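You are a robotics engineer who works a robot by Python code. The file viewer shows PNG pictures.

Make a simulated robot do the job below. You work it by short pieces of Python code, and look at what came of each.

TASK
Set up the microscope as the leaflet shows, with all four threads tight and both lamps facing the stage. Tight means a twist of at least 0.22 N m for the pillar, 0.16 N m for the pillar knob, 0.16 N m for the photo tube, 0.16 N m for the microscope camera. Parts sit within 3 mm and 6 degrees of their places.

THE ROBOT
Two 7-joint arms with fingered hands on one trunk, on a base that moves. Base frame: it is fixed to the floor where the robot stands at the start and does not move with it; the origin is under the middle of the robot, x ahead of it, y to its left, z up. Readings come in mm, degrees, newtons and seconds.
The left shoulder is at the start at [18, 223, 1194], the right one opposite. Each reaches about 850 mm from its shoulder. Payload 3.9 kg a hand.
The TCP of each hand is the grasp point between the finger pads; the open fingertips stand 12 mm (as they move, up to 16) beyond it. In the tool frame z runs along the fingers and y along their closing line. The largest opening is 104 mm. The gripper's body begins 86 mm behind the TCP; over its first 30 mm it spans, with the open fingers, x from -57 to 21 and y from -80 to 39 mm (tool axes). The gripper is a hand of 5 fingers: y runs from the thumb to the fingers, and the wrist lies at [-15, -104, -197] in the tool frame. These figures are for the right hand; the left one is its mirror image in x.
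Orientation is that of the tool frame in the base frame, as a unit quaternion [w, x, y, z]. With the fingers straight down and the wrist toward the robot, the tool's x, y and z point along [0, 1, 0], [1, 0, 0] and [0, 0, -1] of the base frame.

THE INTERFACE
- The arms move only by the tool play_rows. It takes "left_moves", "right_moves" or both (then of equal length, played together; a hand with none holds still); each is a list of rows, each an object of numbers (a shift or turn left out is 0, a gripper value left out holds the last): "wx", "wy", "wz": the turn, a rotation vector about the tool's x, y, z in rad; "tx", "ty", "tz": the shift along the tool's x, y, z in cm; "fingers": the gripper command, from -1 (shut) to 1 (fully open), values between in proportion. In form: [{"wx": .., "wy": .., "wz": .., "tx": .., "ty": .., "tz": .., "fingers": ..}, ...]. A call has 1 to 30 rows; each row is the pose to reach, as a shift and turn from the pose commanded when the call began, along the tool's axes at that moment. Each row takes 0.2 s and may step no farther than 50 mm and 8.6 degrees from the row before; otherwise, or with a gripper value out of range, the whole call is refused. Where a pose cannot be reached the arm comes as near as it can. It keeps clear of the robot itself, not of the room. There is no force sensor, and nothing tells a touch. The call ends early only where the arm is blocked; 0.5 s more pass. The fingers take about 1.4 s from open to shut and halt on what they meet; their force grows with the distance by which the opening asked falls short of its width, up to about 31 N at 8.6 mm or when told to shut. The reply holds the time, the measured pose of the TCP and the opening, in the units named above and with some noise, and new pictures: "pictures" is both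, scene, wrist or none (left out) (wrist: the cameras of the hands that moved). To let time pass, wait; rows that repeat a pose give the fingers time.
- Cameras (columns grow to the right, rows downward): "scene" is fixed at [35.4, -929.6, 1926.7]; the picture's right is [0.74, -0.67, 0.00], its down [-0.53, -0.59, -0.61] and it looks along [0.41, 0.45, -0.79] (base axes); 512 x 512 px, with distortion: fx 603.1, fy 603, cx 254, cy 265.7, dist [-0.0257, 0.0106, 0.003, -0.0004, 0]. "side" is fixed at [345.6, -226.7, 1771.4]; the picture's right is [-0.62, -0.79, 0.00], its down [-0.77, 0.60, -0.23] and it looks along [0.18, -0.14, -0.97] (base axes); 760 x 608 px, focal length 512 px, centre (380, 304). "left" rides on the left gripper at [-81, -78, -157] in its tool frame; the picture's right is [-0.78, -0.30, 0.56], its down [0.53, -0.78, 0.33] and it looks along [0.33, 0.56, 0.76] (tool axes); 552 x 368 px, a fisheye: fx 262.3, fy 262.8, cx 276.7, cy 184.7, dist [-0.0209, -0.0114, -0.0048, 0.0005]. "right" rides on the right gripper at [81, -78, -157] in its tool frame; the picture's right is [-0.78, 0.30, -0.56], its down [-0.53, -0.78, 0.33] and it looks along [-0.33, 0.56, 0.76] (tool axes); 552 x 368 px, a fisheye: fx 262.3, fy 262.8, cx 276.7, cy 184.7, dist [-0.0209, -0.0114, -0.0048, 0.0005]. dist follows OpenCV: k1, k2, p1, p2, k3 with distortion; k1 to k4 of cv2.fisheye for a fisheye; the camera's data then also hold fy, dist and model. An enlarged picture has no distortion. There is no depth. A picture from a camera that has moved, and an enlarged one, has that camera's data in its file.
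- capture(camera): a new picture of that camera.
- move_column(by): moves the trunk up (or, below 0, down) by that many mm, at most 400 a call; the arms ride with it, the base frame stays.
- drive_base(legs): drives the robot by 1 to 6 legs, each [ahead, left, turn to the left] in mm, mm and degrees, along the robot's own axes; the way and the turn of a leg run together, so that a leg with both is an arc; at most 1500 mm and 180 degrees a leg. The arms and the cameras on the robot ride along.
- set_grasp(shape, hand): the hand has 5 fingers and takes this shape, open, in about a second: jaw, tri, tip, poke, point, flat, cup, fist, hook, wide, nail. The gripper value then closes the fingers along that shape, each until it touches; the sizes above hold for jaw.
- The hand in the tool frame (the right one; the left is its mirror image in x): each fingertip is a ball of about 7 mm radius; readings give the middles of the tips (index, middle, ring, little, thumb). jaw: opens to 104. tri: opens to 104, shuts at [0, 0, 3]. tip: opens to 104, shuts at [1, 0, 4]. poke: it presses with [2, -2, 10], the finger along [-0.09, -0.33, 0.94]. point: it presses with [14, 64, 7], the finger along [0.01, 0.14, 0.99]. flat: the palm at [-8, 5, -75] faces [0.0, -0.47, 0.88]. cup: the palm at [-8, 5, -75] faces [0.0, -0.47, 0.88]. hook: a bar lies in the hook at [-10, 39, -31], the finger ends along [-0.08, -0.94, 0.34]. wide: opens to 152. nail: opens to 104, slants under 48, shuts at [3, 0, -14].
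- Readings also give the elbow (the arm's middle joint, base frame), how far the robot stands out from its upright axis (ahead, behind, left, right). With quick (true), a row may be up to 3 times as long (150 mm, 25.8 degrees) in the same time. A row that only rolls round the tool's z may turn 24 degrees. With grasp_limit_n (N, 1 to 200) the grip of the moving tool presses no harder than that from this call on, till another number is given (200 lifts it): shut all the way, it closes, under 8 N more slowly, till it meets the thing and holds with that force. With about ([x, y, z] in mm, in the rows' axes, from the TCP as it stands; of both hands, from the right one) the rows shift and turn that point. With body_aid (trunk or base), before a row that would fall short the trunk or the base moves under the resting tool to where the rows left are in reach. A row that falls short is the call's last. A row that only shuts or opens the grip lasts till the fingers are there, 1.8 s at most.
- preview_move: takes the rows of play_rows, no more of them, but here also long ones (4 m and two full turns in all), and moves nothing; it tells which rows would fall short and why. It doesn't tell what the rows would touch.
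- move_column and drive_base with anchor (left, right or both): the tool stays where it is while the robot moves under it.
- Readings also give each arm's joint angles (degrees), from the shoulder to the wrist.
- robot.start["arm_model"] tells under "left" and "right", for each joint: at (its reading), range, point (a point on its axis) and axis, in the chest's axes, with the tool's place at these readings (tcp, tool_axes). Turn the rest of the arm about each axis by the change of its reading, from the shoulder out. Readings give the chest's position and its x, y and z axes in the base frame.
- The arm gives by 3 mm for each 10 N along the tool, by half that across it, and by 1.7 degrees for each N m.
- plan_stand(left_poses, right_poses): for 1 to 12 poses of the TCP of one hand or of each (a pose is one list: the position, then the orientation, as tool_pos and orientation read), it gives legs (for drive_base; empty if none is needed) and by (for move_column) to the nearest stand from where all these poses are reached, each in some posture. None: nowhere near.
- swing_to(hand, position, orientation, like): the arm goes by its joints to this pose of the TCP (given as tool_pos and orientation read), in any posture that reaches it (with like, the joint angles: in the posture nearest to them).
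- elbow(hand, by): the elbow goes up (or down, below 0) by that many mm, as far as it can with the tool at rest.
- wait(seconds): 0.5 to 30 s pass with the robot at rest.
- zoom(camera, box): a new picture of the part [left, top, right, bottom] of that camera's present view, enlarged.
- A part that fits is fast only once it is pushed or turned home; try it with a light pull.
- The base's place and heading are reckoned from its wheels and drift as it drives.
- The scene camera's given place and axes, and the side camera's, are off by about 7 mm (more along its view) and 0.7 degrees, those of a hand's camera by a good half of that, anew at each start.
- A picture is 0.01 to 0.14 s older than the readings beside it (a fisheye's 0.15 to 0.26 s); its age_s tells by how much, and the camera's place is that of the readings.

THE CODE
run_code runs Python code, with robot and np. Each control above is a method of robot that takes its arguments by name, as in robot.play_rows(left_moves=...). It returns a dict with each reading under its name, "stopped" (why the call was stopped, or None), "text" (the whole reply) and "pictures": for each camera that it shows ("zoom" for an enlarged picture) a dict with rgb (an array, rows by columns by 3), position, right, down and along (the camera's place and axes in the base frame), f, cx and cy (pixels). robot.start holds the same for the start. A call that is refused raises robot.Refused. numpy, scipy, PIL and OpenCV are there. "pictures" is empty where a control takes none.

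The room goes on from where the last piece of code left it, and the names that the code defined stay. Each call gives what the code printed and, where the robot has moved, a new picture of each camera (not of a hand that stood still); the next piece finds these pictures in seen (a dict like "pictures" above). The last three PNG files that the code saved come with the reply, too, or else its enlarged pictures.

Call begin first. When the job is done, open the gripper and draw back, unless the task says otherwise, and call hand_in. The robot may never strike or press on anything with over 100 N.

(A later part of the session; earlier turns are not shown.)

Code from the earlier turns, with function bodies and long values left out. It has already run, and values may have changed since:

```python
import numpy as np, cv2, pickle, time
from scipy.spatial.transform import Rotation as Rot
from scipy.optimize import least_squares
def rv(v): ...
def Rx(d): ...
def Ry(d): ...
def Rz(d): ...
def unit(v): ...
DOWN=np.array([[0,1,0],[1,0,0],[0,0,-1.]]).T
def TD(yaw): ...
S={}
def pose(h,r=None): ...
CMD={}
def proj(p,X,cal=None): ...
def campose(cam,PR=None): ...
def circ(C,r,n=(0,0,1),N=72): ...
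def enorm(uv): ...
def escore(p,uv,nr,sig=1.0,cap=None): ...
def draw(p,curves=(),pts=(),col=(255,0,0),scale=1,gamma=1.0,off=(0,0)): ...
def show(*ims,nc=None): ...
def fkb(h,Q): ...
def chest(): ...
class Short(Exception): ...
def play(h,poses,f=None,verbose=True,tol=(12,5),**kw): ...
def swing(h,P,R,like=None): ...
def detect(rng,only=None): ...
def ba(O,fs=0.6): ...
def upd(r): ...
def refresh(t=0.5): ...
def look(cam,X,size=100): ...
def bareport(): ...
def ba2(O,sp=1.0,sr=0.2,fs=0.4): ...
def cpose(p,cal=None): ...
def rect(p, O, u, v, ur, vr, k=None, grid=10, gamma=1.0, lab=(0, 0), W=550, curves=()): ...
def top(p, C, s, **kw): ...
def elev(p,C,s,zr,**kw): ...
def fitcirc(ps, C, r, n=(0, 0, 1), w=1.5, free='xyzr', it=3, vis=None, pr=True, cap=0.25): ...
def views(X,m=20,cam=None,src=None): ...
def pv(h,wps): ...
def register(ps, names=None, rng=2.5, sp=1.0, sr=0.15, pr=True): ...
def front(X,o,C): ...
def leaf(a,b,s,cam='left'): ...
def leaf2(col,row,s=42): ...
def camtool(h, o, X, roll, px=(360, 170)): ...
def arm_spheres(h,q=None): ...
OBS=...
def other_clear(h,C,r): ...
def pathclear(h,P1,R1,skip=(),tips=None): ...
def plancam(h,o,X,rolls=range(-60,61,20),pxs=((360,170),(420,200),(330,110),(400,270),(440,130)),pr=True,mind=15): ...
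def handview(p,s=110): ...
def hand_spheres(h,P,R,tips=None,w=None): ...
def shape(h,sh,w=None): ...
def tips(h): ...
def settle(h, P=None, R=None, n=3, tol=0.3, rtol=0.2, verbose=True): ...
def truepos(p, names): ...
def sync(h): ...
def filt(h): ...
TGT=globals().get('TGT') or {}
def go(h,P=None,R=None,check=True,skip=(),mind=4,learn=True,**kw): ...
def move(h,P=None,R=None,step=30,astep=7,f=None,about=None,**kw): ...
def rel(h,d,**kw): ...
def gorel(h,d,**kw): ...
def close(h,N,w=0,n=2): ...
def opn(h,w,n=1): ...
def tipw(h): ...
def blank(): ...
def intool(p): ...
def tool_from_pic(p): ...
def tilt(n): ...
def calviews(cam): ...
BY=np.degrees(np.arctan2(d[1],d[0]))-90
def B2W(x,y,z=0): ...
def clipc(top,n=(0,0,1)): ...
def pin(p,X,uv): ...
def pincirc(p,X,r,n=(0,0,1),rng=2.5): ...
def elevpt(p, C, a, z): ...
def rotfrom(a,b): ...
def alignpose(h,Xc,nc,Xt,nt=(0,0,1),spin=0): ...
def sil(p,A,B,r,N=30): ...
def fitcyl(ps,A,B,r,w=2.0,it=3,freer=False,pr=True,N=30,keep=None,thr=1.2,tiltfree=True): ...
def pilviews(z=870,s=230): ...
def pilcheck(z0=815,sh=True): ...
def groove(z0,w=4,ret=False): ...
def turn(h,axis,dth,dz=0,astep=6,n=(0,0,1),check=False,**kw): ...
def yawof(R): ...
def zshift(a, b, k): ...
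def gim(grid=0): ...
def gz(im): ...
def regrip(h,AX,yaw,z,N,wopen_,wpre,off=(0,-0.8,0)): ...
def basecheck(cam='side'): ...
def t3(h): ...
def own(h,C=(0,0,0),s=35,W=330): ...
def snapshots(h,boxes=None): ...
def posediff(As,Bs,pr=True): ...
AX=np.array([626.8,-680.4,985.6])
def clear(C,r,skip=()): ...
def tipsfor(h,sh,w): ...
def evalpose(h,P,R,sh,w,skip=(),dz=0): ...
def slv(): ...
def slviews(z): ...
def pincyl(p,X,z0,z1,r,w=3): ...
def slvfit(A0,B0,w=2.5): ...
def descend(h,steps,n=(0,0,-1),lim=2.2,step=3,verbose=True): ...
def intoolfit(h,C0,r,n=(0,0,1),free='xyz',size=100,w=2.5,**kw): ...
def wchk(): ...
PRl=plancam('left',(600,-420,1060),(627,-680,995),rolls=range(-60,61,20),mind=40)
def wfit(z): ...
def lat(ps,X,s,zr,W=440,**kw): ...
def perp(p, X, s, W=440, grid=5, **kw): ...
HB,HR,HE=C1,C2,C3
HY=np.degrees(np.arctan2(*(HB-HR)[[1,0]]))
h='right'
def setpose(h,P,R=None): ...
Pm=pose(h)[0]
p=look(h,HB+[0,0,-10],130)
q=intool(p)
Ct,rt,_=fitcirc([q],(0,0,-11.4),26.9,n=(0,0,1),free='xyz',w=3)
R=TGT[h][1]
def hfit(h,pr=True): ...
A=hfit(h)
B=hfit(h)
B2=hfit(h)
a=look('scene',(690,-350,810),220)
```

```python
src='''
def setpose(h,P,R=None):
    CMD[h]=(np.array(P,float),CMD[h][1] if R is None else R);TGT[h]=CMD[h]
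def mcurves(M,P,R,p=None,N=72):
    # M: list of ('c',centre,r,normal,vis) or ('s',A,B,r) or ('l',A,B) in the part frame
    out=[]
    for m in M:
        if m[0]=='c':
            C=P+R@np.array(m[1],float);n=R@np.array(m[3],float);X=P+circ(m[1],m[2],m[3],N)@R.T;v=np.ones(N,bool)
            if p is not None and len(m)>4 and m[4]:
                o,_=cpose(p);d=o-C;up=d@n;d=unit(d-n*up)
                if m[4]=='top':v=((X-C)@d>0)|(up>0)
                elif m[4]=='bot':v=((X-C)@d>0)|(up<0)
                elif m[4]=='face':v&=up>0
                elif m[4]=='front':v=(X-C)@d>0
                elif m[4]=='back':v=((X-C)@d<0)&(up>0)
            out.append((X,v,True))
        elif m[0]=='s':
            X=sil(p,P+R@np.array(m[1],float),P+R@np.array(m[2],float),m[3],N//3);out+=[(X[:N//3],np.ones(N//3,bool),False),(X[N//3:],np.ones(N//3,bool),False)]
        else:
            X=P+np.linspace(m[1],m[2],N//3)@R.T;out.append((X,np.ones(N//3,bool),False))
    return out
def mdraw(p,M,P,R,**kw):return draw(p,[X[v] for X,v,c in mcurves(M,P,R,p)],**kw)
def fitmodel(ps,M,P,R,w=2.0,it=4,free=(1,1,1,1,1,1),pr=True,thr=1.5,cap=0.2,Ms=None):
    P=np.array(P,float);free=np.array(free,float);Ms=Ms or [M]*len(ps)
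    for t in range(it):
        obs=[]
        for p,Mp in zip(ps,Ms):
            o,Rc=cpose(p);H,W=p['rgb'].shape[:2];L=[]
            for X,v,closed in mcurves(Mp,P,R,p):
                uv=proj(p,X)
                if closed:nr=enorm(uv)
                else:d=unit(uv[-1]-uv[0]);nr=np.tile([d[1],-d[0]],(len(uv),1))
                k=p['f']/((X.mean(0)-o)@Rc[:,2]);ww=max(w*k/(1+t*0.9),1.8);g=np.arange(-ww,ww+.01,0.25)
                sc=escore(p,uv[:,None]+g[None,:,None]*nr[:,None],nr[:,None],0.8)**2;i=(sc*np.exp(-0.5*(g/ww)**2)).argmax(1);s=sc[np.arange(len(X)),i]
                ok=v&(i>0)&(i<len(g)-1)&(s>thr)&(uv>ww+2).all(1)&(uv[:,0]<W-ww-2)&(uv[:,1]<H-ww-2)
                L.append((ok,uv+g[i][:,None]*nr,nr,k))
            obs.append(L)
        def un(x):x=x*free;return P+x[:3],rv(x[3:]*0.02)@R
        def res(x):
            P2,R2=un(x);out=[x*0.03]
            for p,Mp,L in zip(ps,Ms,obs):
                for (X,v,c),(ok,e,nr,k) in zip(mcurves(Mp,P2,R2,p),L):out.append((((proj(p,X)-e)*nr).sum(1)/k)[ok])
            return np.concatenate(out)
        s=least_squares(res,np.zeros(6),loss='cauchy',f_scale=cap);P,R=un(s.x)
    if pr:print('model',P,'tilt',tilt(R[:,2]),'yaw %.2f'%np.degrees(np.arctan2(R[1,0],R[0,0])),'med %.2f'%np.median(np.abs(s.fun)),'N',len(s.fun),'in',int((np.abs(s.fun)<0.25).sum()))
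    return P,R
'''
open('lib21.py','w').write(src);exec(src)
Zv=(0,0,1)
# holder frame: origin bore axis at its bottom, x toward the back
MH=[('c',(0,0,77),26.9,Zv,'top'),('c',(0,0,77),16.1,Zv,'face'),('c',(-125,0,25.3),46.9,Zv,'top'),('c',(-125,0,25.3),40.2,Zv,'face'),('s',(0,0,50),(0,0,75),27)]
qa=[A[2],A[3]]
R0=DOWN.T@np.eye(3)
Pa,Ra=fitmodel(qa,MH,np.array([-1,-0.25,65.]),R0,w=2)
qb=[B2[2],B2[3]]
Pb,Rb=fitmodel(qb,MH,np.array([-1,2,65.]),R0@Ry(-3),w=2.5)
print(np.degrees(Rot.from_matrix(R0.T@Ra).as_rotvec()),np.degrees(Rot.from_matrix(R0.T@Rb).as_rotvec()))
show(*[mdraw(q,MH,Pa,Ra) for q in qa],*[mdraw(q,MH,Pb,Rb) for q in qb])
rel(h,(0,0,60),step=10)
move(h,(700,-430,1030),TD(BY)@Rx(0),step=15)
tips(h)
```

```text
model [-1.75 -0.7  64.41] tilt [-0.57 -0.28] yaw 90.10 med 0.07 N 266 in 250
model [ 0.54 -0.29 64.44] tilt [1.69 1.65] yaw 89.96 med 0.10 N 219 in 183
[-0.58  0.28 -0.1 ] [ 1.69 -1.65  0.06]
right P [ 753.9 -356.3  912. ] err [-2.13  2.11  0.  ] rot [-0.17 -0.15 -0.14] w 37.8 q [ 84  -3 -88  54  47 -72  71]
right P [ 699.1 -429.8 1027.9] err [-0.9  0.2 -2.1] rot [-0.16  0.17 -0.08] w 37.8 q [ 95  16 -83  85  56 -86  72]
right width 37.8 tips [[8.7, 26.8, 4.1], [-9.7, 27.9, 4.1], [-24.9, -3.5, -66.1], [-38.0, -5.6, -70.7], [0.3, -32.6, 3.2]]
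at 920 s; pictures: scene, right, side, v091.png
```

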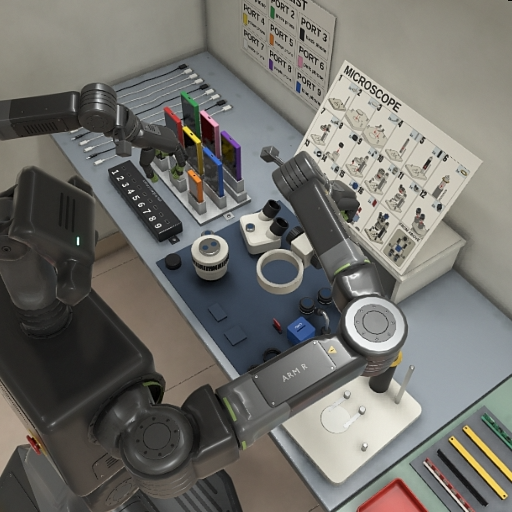

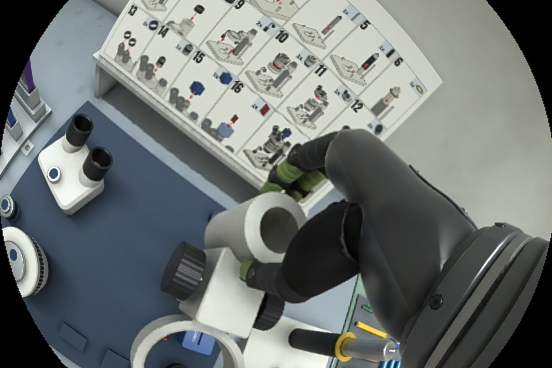

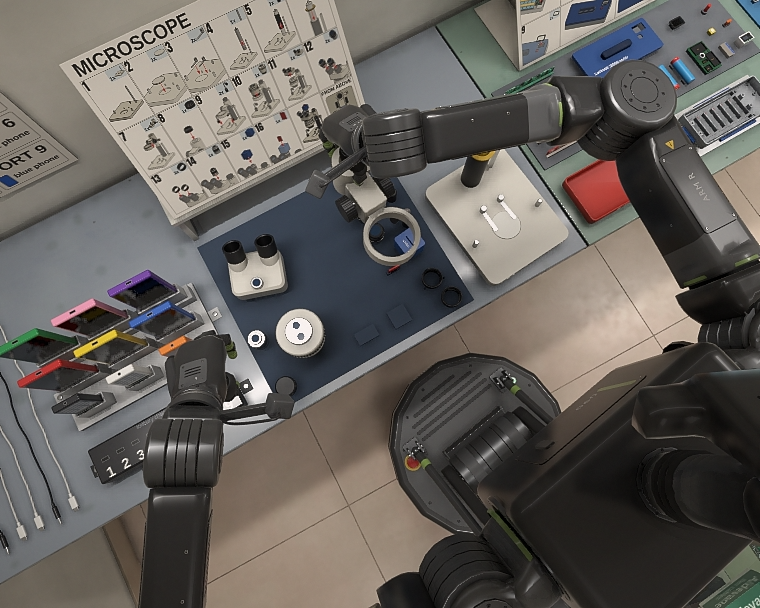

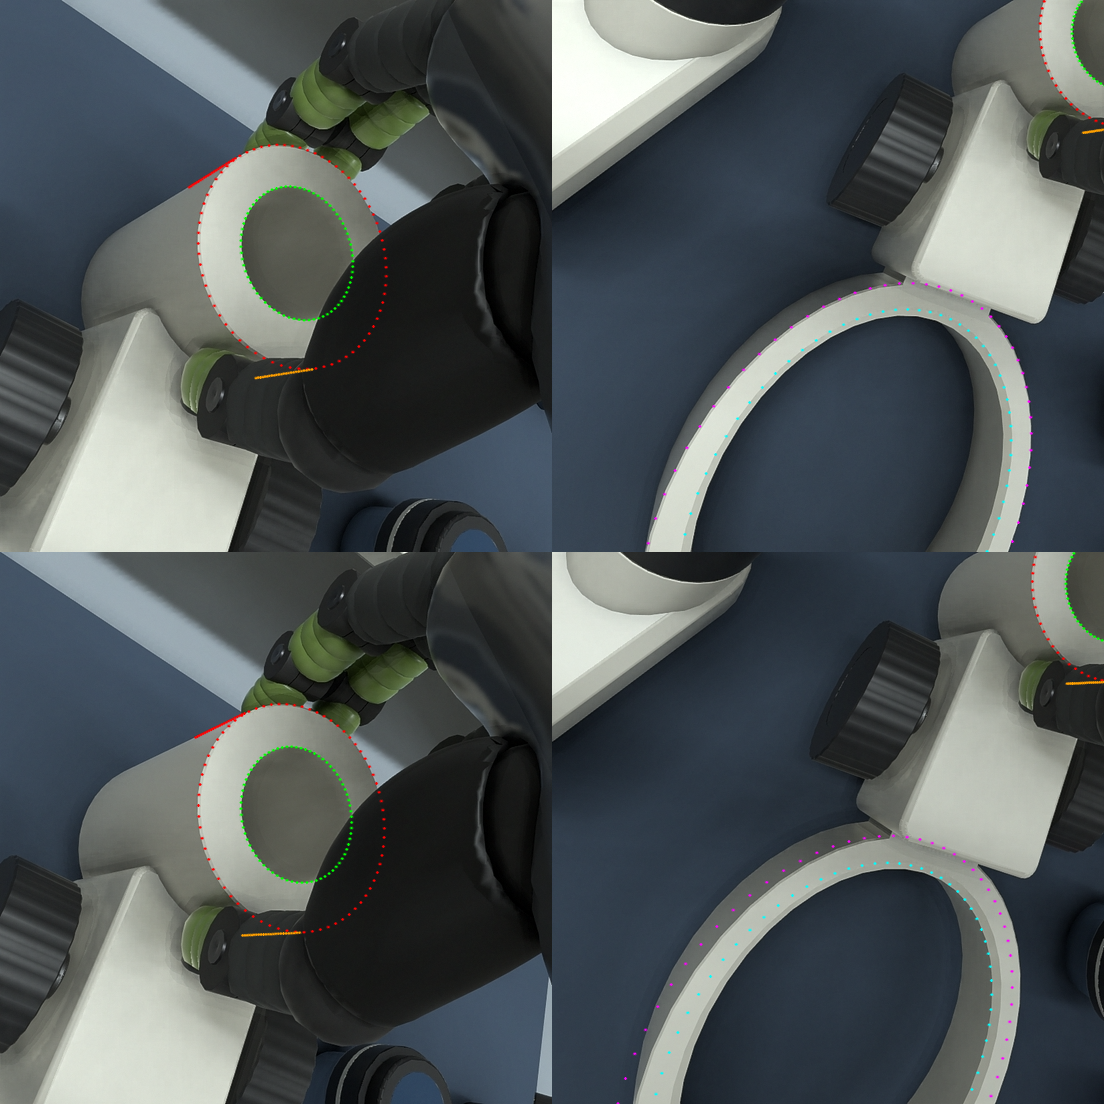

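```python
src='''
def mscore(ps,M,P,R,Ms=None):
    s=0
    for p,Mp in zip(ps,Ms or [M]*len(ps)):
        H,W=p['rgb'].shape[:2]
        for X,v,closed in mcurves(Mp,P,R,p):
            uv=proj(p,X)
            if closed:nr=enorm(uv)
            else:d=unit(uv[-1]-uv[0]);nr=np.tile([d[1],-d[0]],(len(uv),1))
            s+=(np.minimum(escore(p,uv,nr,1.0),3.5)*v).sum()
    return s
def fitbest(ps,M,P,R,n=10,sp=1.0,sr=1.2,piv=(0,0,0),w=2.0,**kw):
    rng=np.random.default_rng(1);out=[];piv=np.array(piv,float);fr=np.array(kw.get('free',(1,1,1,1,1,1)),float)
    for i in range(n):
        R1=rv(np.radians(rng.normal(size=3)*sr*(i>0)*fr[3:]))@R;P1=np.array(P,float)+R@piv-R1@piv+rng.normal(size=3)*sp*(i>0)*fr[:3]
        P2,R2=fitmodel(ps,M,P1,R1,w=w,it=3,pr=False,**kw);out.append((mscore(ps,M,P2,R2,kw.get('Ms')),P2,R2))
    out.sort(key=lambda a:-a[0]);print('scores',[round(a[0]) for a in out[:6]])
    return fitmodel(ps,M,out[0][1],out[0][2],w=0.8,it=2,**kw)
'''
open('lib22.py','w').write(src);exec(src)
for k in ('bore','hbody','hring'):OBS.pop(k)
move(h,(680,-500,1082),step=15)
move(h,(AX[0],AX[1],1082),step=15)
B=hfit(h)
qb=[B[2],B[3]]
Pb,Rb=fitbest(qb,MH,np.array([-0.5,1,64.5]),R0@Rz(1.5)@Ry(-2.5),piv=(0,0,70),n=12)
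print(np.degrees(Rot.from_matrix(Ra.T@Rb).as_rotvec()))
show(*[mdraw(q,MH,Pb,Rb) for q in qb])
print(PRl)
o,Rc=campose('left',PRl);print(o)
```

```text
right P [ 677.4 -498.9 1080. ] err [-2.6  1.1 -2. ] rot [-0.16  0.17 -0.08] w 37.8 q [ 98  27 -79  94  61 -91  68]
right P [ 623.9 -680.4 1079.2] err [-2.9  0.  -2.8] rot [-0.16  0.17 -0.08] w 37.4 q [ 95  58 -74 111  67 -86  54]
circ [ -2.37  -2.49 -12.38] r 26.90 n  med 0.17 N 69
circ [  -3.91 -125.3    46.6 ] r 46.85 n  med 0.15 N 54
scores [866, 866, 866, 866, 865, 863]
model [ 0.8   1.62 65.27] tilt [2.55 2.96] yaw 88.50 med 0.07 N 267 in 253
[ 3.08 -3.28  1.66]
(array([ 660.77, -526.02,  910.47]), array([[ 0.31,  0.92, -0.23],
       [ 0.53, -0.37, -0.77],
       [-0.79,  0.11, -0.6 ]]))
[ 601.45 -422.1  1059.76]
at 926 s; pictures: scene, right, side, v092.png
```

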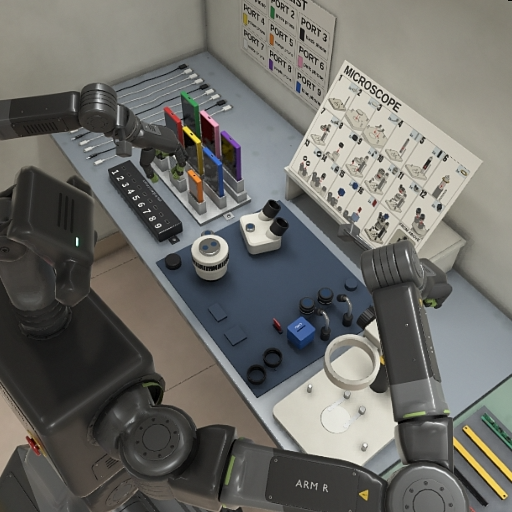

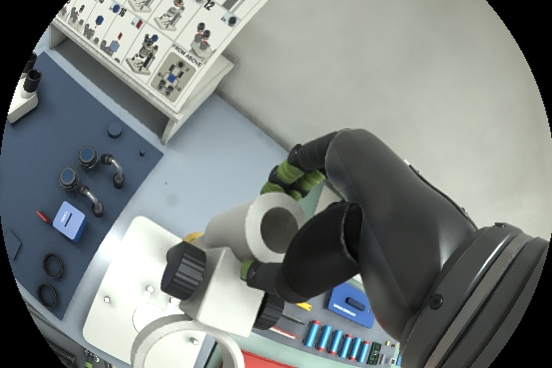

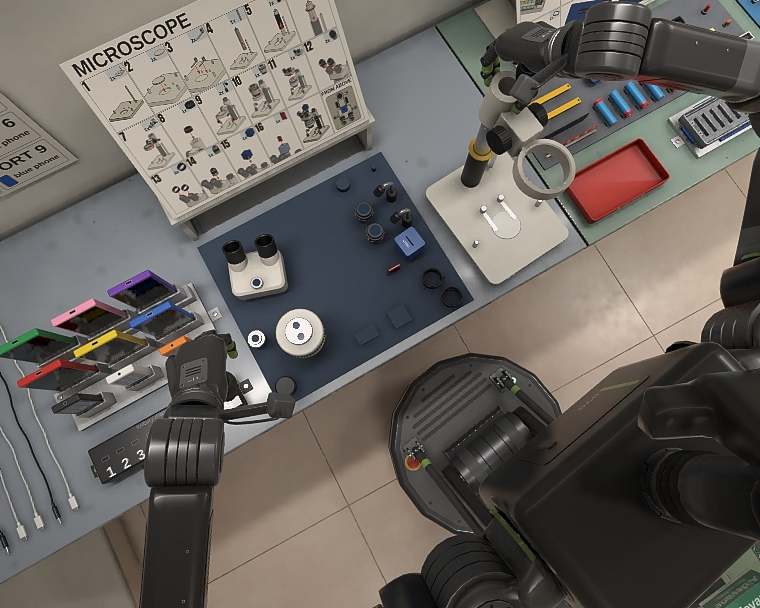

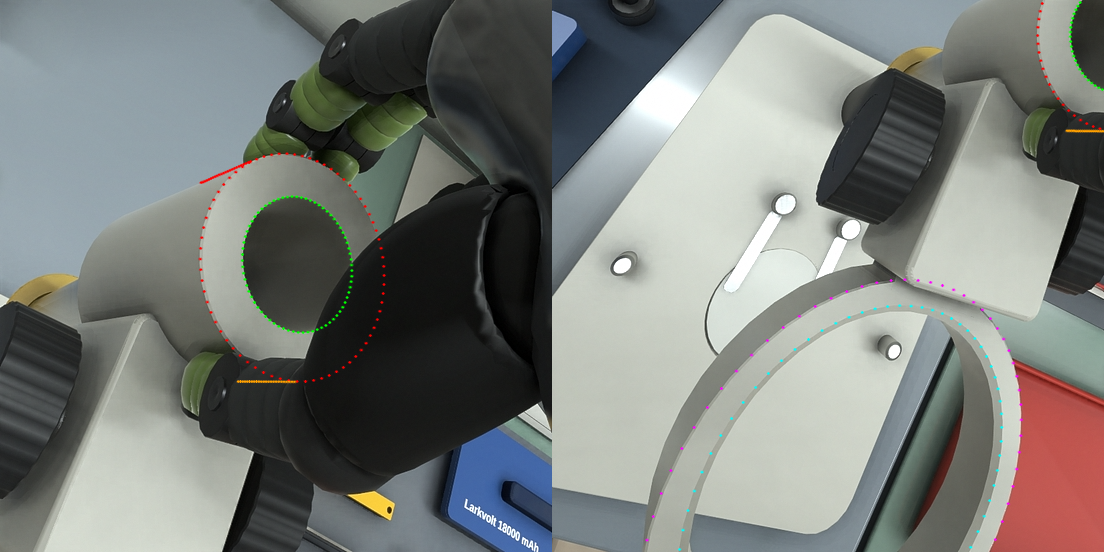

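```python
src='''
def partw(h,Pt,Rt,src=None):
    P,R=src or TGT[h];return P+R@Pt,R@Rt
def moveto(h,Pc,Rc,Pt,Rt,**kw):
    # move the hand so that a held part at Pc,Rc comes to Pt,Rt
    P,R=TGT[h];Q=Rt@Rc.T;return move(h,np.array(Pt,float)+Q@(P-np.array(Pc,float)),Q@R,**kw)
'''
open('lib23.py','w').write(src);exec(src)
filt(h);filt(h)
Pc,Rc=partw(h,Pb,Ra.T.T@(Ra.T@Rb)@np.eye(3),pose(h))
Rc=pose(h)[1]@R0@(Ra.T@Rb)
print(Pc,tilt(Rc[:,2]))
setpose(h,*pose(h))
moveto(h,Pc,Rc,(AX[0],AX[1],1008),Rz(BY),step=5,astep=1.5)
go('left',(580,-330,1050),TD(-40))
go('left',*PRl)
pl=look('left',(AX[0],AX[1],1020),170)
ps=look('side',(AX[0]-50,AX[1],1030),240)
pc=look('scene',(AX[0]-50,AX[1],1030),240)
show(mdraw(pl,MH,np.array([AX[0],AX[1],1008]),Rz(BY)),mdraw(ps,MH,np.array([AX[0],AX[1],1008]),Rz(BY)))
```

```text
[ 625.38 -679.9  1013.92] [-3.29 -2.73]
right P [ 629.6 -676.9 1073.5] err [0.47 0.96 0.3 ] rot [ 0.35 -0.17 -0.22] w 37.4 q [ 96  54 -75 107  67 -90  55]
left P [ 577.9 -330.2 1049.4] err [-2.1 -0.2 -0.6] rot [-0.01 -0.26  0.31] w 31.0 q [109  45 -96 115  82 -59  35]
left P [ 659.4 -528.9  908.6] err [-1.37 -2.88 -1.87] rot [ 0.16  0.3  -0.05] w 31.0 q [ 70  22 -86  78  99 -18  30]
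at 933 s; pictures: scene, right, left, side, v093.png
```

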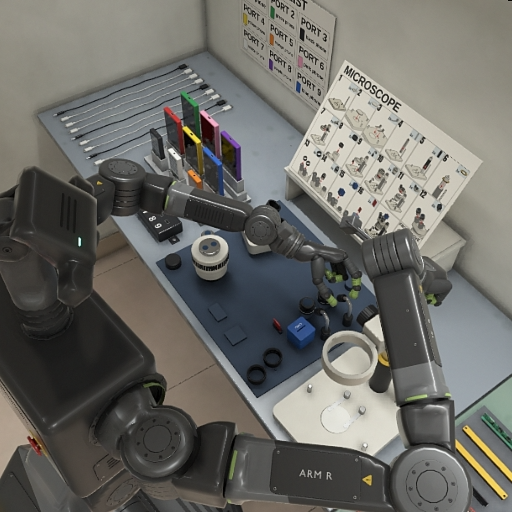

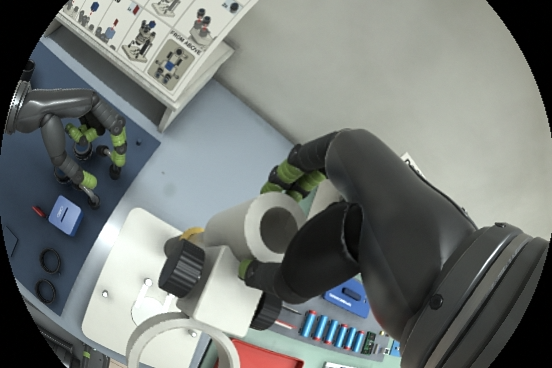

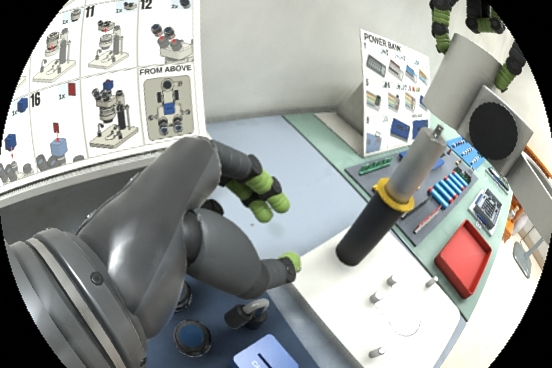

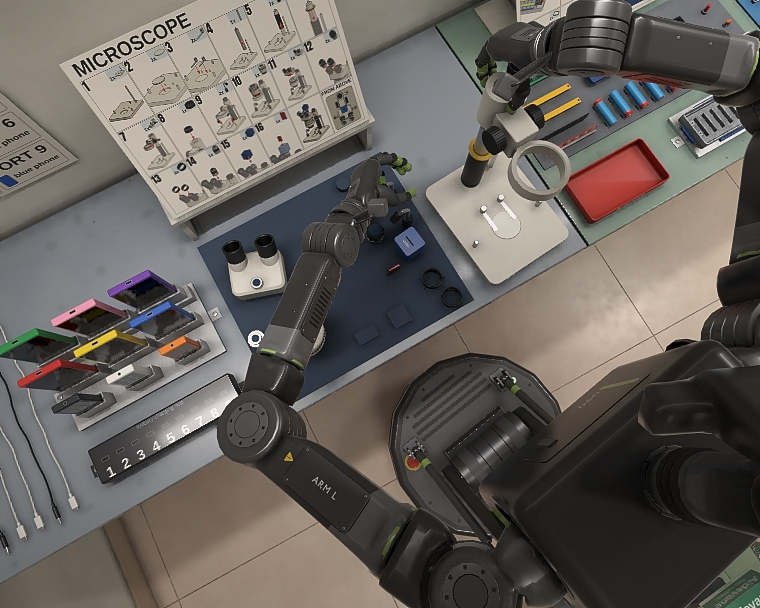

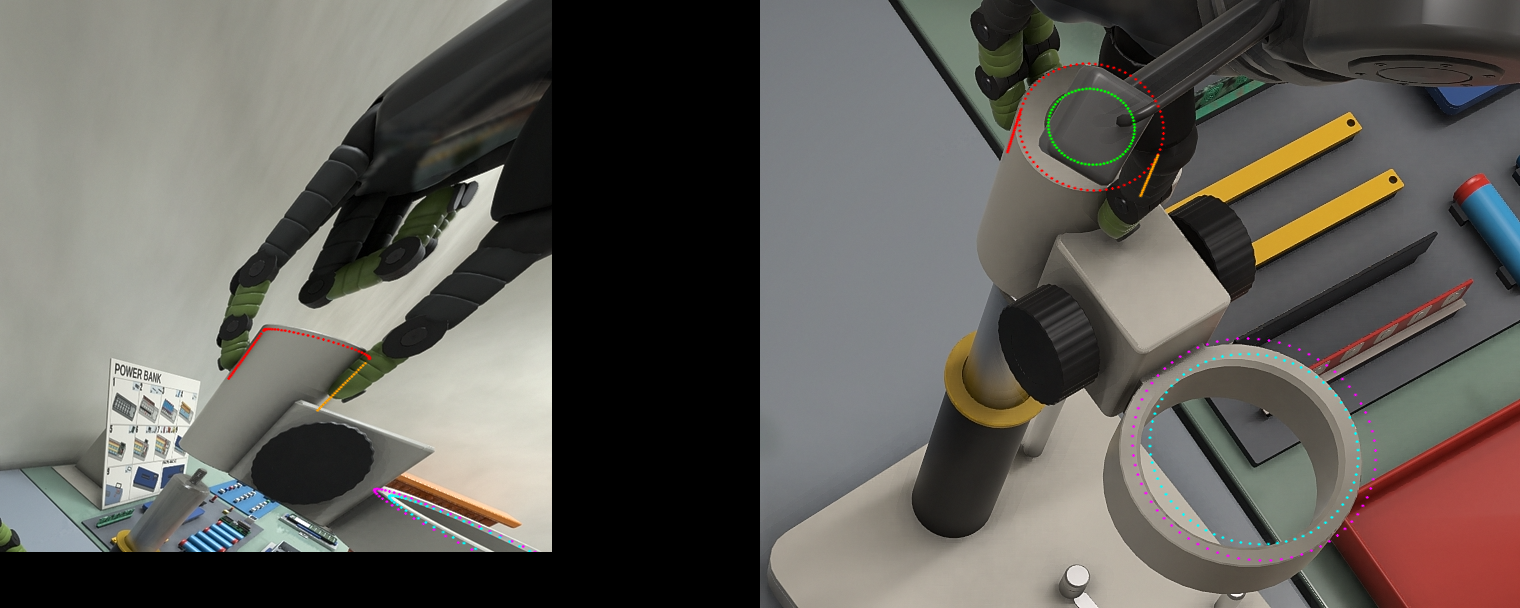

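```python
MH2=[('c',(0,0,77),26.9,Zv,'top'),('c',(-125,0,25.3),46.9,Zv,'top'),('c',(-125,0,25.3),40.2,Zv,'face'),('s',(0,0,5),(0,0,60),27),('c',(0,0,0),27,Zv,'front')]
Ph,Rh=fitbest([ps,pc],MH2,np.array([AX[0],AX[1],1008]),Rz(BY-2.5),piv=(0,0,40),n=10,w=2.5)
Ph2,Rh2=fitbest([ps,pc,pl],MH2,Ph,Rh,piv=(0,0,40),n=6,w=1.5)
pl2=look('left',(AX[0],AX[1],990),80)
B=hfit(h);qb=[B[2],B[3]]
Pb,Rb=fitbest(qb,MH,Pb,Rb,piv=(0,0,70),n=8)
print('own',pose(h)[0]+pose(h)[1]@Pb,tilt((pose(h)[1]@Rb)[:,2]),np.degrees(Rot.from_matrix(Ra.T@Rb).as_rotvec()),np.degrees(Rot.from_matrix(pose(h)[1]@Rb).as_rotvec()))
show(mdraw(ps,MH2,Ph2,Rh2),mdraw(pc,MH2,Ph2,Rh2))
show(elev(pl2,AX,45,(960,1050),grid=5,curves=[circ(AX,14.5),circ(Ph2,27,Rh2[:,2])]),mdraw(pl,MH2,Ph2,Rh2))
```

```text
scores [1310, 1309, 1307, 1303, 1303, 1293]
model [ 627.57 -679.2  1007.28] tilt [ 0.62 -0.17] yaw -6.22 med 0.22 N 438 in 249
scores [1789, 1742, 1722, 1623, 1519, 1484]
model [ 627.92 -678.53 1009.23] tilt [-0.2   0.03] yaw -5.93 med 0.25 N 578 in 292
circ [ -1.05  -4.42 -15.04] r 26.90 n  med 0.17 N 67
circ [ -10.34 -126.     67.89] r 46.85 n  med 0.17 N 49
scores [862, 753, 740, 722, 721, 718]
model [ 0.77  1.58 65.64] tilt [2.34 2.99] yaw 90.44 med 0.08 N 272 in 253
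own [ 628.48 -679.29 1007.51] [0.07 0.33] [ 2.93 -3.26 -0.29] [-0.33  0.05 -6.29]
at 933 s; pictures: v094.png, v095.png
```

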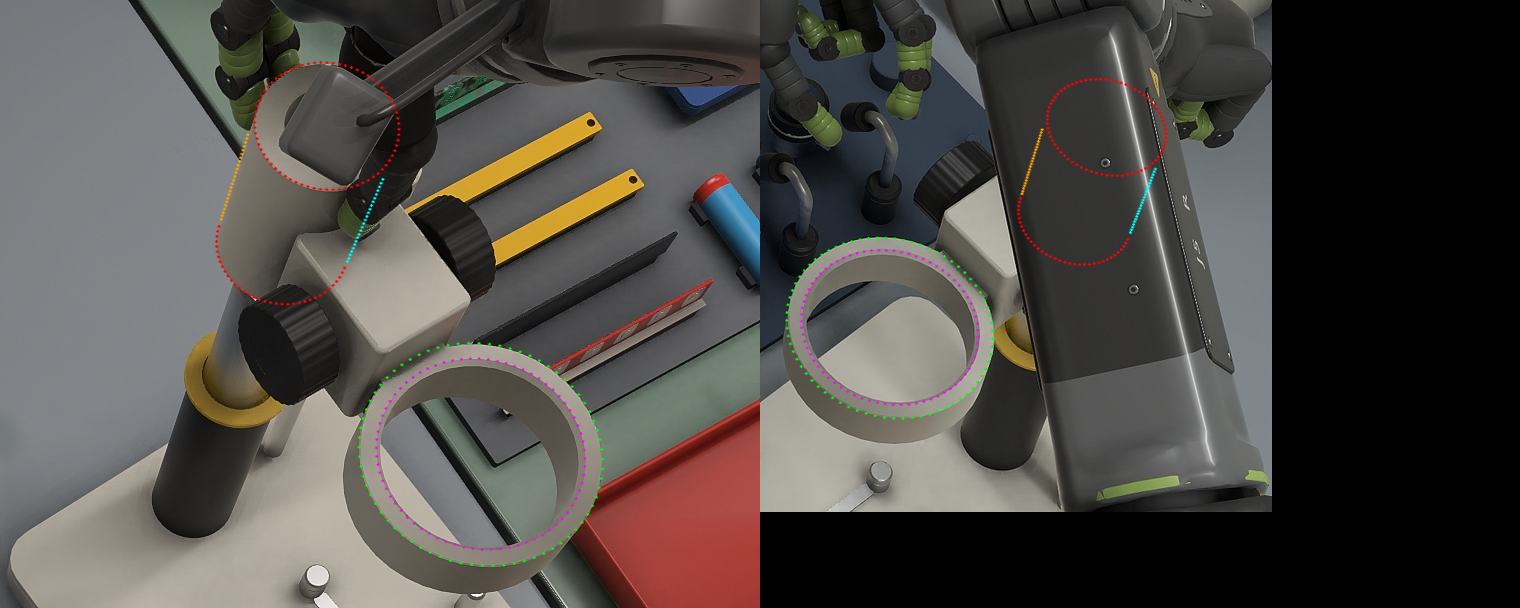

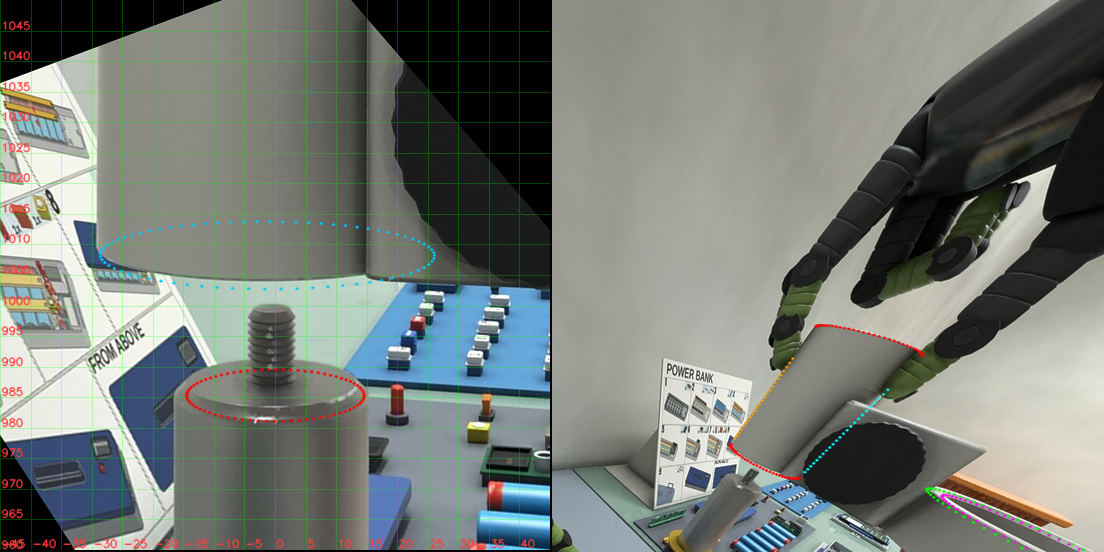

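```python
moveto(h,np.array([628.1,-679.3,1008.5]),Rz(-6.2)@Rx(-0.2),(AX[0],AX[1],1003),Rz(BY),step=3,astep=1)
descend(h,[7,6],step=3)
def hview(zc=990):
    pl2=look('left',(AX[0],AX[1],zc),90);ps2=look('side',(AX[0],AX[1],zc-10),130);pr2=look('right',(AX[0],AX[1],zc-10),110)
    show(elev(pl2,AX,35,(zc-35,zc+35),grid=5),elev(ps2,AX,40,(zc-80,zc+50),grid=5,W=550),elev(pr2,AX,40,(zc-80,zc+50),grid=5),nc=3)
    return pl2,ps2,pr2
V3=hview()
B=hfit(h);qb=[B[2],B[3]]
Pb,Rb=fitbest(qb,MH,Pb,Rb,piv=(0,0,70),n=8)
print('own',pose(h)[0]+pose(h)[1]@Pb,np.degrees(Rot.from_matrix(pose(h)[1]@Rb).as_rotvec()))
```

```text
right P [ 628.  -677.8 1068.5] err [0.24 1.35 0.79] rot [ 0.46 -0.34  0.07] w 36.7 q [ 96  56 -76 108  68 -88  53]
z 1061.5 lag 0.8 side [-0.1  2.2  0. ] rot [ 0.5 -0.3 -0. ] w 36.7
z 1055.0 lag 0.3 side [-1.4  3.1  0. ] rot [ 0.5 -0.3  0.1] w 36.7
circ [ -1.88  -3.73 -14.2 ] r 26.90 n  med 0.16 N 66
circ [  -8.88 -127.57   65.47] r 46.85 n  med 0.17 N 50
scores [708, 700, 658, 658, 656, 656]
model [-3.85  5.66 68.73] tilt [0.37 4.52] yaw 91.23 med 0.09 N 217 in 180
own [ 629.84 -683.6   986.4 ] [-2.1  -1.55 -4.61]
at 937 s; pictures: scene, right, side, v096.png
```

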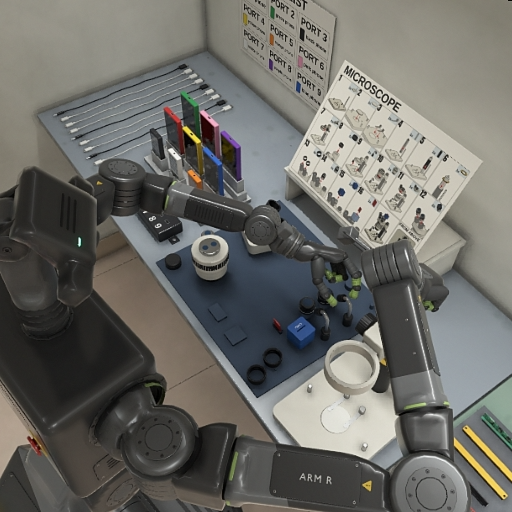

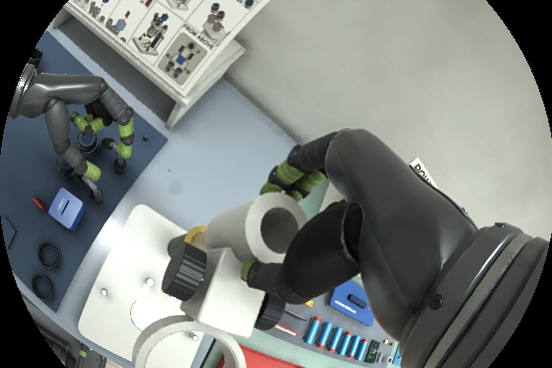

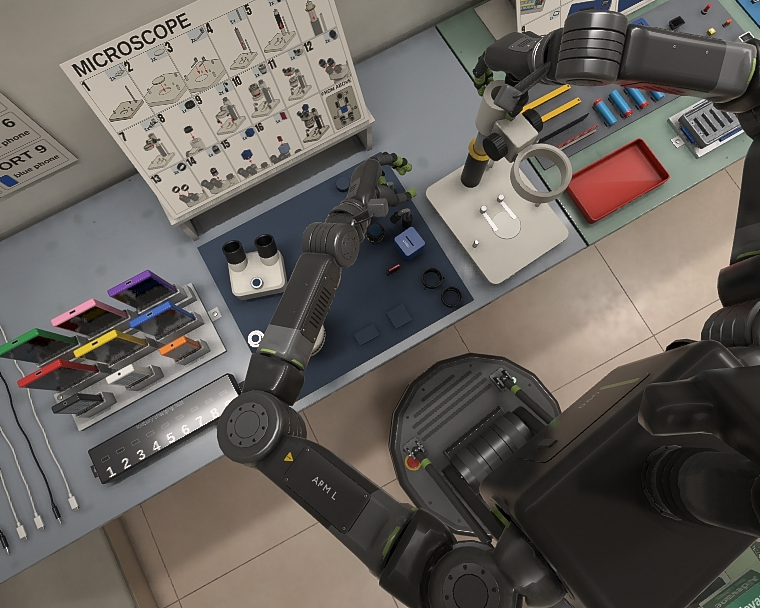

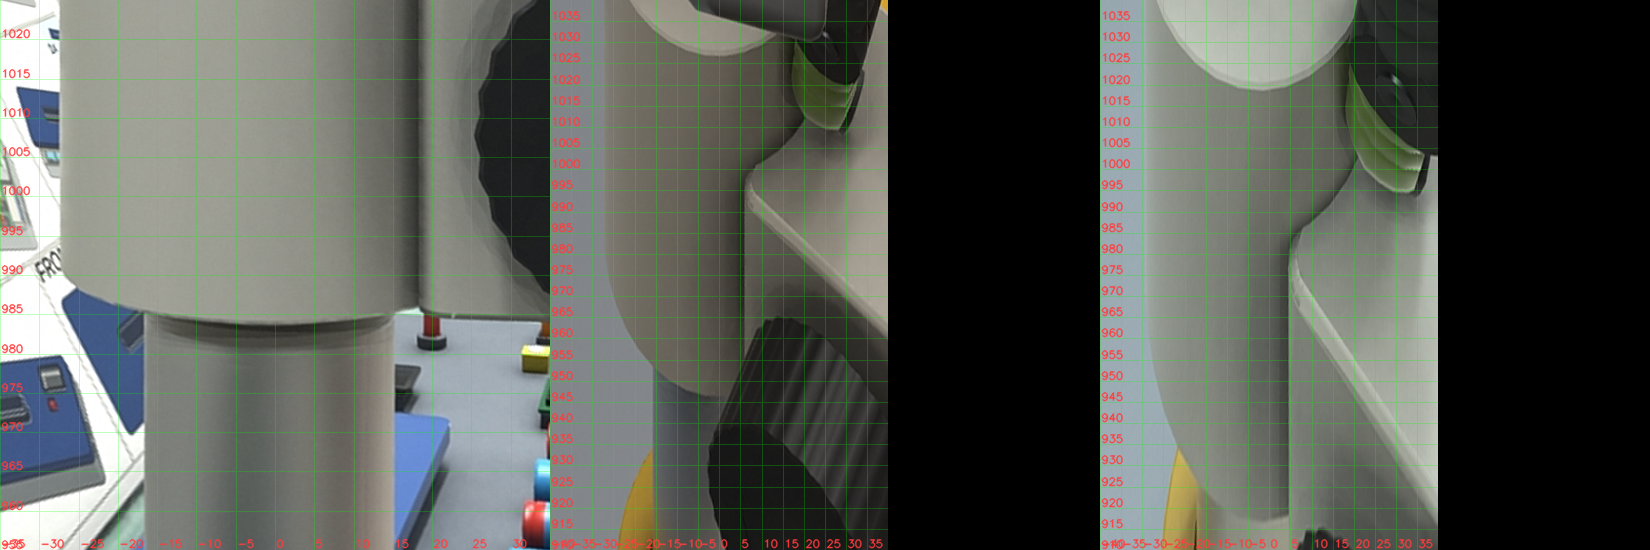

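```python
rel(h,(0.5,-0.9,0))
ok=descend(h,[3,3,3,3,4],step=3)
V3=hview(980);tips(h)
```

```text
right P [ 629.  -676.7 1055.5] err [0.74 3.35 0.79] rot [ 0.46 -0.34  0.07] w 36.7 q [ 94  56 -76 109  67 -86  54]
z 1051.5 lag -0.2 side [0.3 1.9 0. ] rot [ 0.5 -0.3  0.1] w 36.7
z 1049.9 lag 1.2 side [0.3 1.8 0. ] rot [ 0.5 -0.3  0.1] w 36.7
z 1046.8 lag 1.1 side [-0.2  1.4  0. ] rot [ 0.5 -0.3  0.1] w 36.7
z 1043.5 lag 0.8 side [-1.1  0.6  0. ] rot [ 0.5 -0.3  0.1] w 36.7
z 1040.5 lag 1.8 side [-0.3  1.   0. ] rot [ 0.5 -0.4  0.1] w 36.6
right width 36.5 tips [[9.8, 27.2, 4.1], [-6.8, 29.3, 5.1], [-24.9, -3.5, -66.1], [-38.0, -5.6, -70.7], [-1.9, -32.3, 2.9]]
at 941 s; pictures: scene, right, side, v097.png
```

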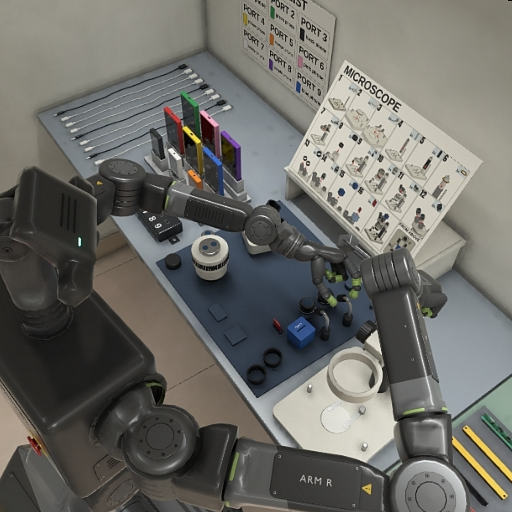

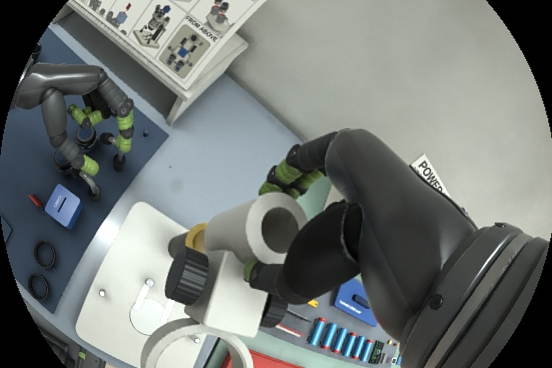

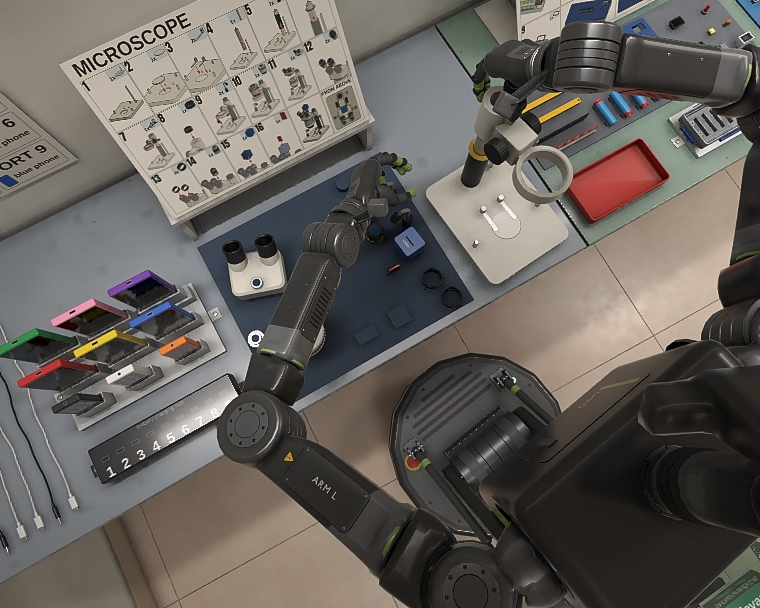

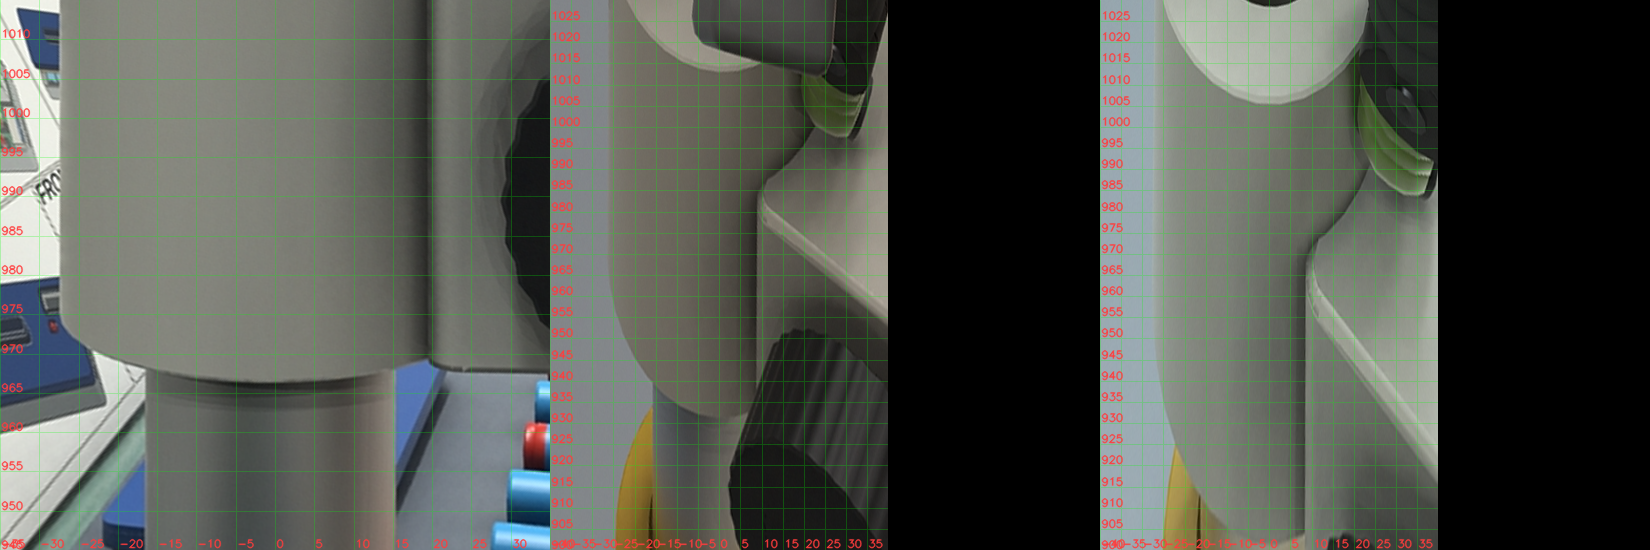

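```python
ok=descend(h,[8,8,8,8,5],step=4,lim=3.2)
tips(h)
def hpose(z,yaw0,n=8):
    ps=look('side',(AX[0]-60,AX[1],z+30),230);pc=look('scene',(AX[0]-60,AX[1],z+30),230)
    M=[('c',(-125,0,25.3),46.9,Zv,'top'),('c',(-125,0,25.3),40.2,Zv,'face'),('c',(-125,0,0),46.9,Zv,'front')]
    out=[]
    for y in np.arange(yaw0-6,yaw0+6.1,1.5):
        P,R=fitmodel([ps,pc],M,np.array([AX[0],AX[1],z]),Rz(y),free=(0,0,1,0,0,1),w=2.5,pr=False);out.append((mscore([ps,pc],M,P,R),P,R))
    out.sort(key=lambda a:-a[0]);P,R=fitmodel([ps,pc],M,out[0][1],out[0][2],free=(1,1,1,0,0,1),w=1)
    c=P+R@[-125,0,0];yaw=np.degrees(np.arctan2(AX[1]-c[1],AX[0]-c[0]));print('ring',c,'yaw about pillar %.2f'%yaw)
    return P,R,yaw,ps,pc,M
Ph,Rh,yw,ps,pc,M=hpose(937,-1)
pe=look('side',(623.5,-732,935),80);pe2=look('scene',(623.5,-732,935),80)
show(mdraw(ps,M,Ph,Rh),mdraw(pc,M,Ph,Rh));show(pe,pe2)
```

```text
z 1030.1 lag -0.6 side [0.4 1.7 0. ] rot [ 0.5 -0.3 -0. ] w 36.6
z 1023.3 lag 0.6 side [0.3 0.9 0. ] rot [ 0.5 -0.3 -0. ] w 37.3
z 1017.0 lag 2.3 side [-0.5  2.3  0. ] rot [ 0.2 -0.3 -0. ] w 36.9
z 1006.8 lag 0.1 side [-0.4  2.5  0. ] rot [ 0.1 -0.2  0.1] w 36.8
z 1003.3 lag 1.6 side [1.  2.9 0. ] rot [ 0.2 -0.3 -0.1] w 36.9
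right width 36.9 tips [[9.1, 27.4, 4.4], [-8.8, 29.4, 4.2], [-24.9, -3.5, -66.1], [-38.0, -5.6, -70.7], [0.5, -32.3, 3.3]]
model [ 626.98 -683.28  937.11] tilt [0. 0.] yaw -1.97 med 0.17 N 346 in 226
ring [ 502.06 -678.99  937.11] yaw about pillar -0.65
at 945 s; pictures: scene, right, side, v098.png, v099.png
```

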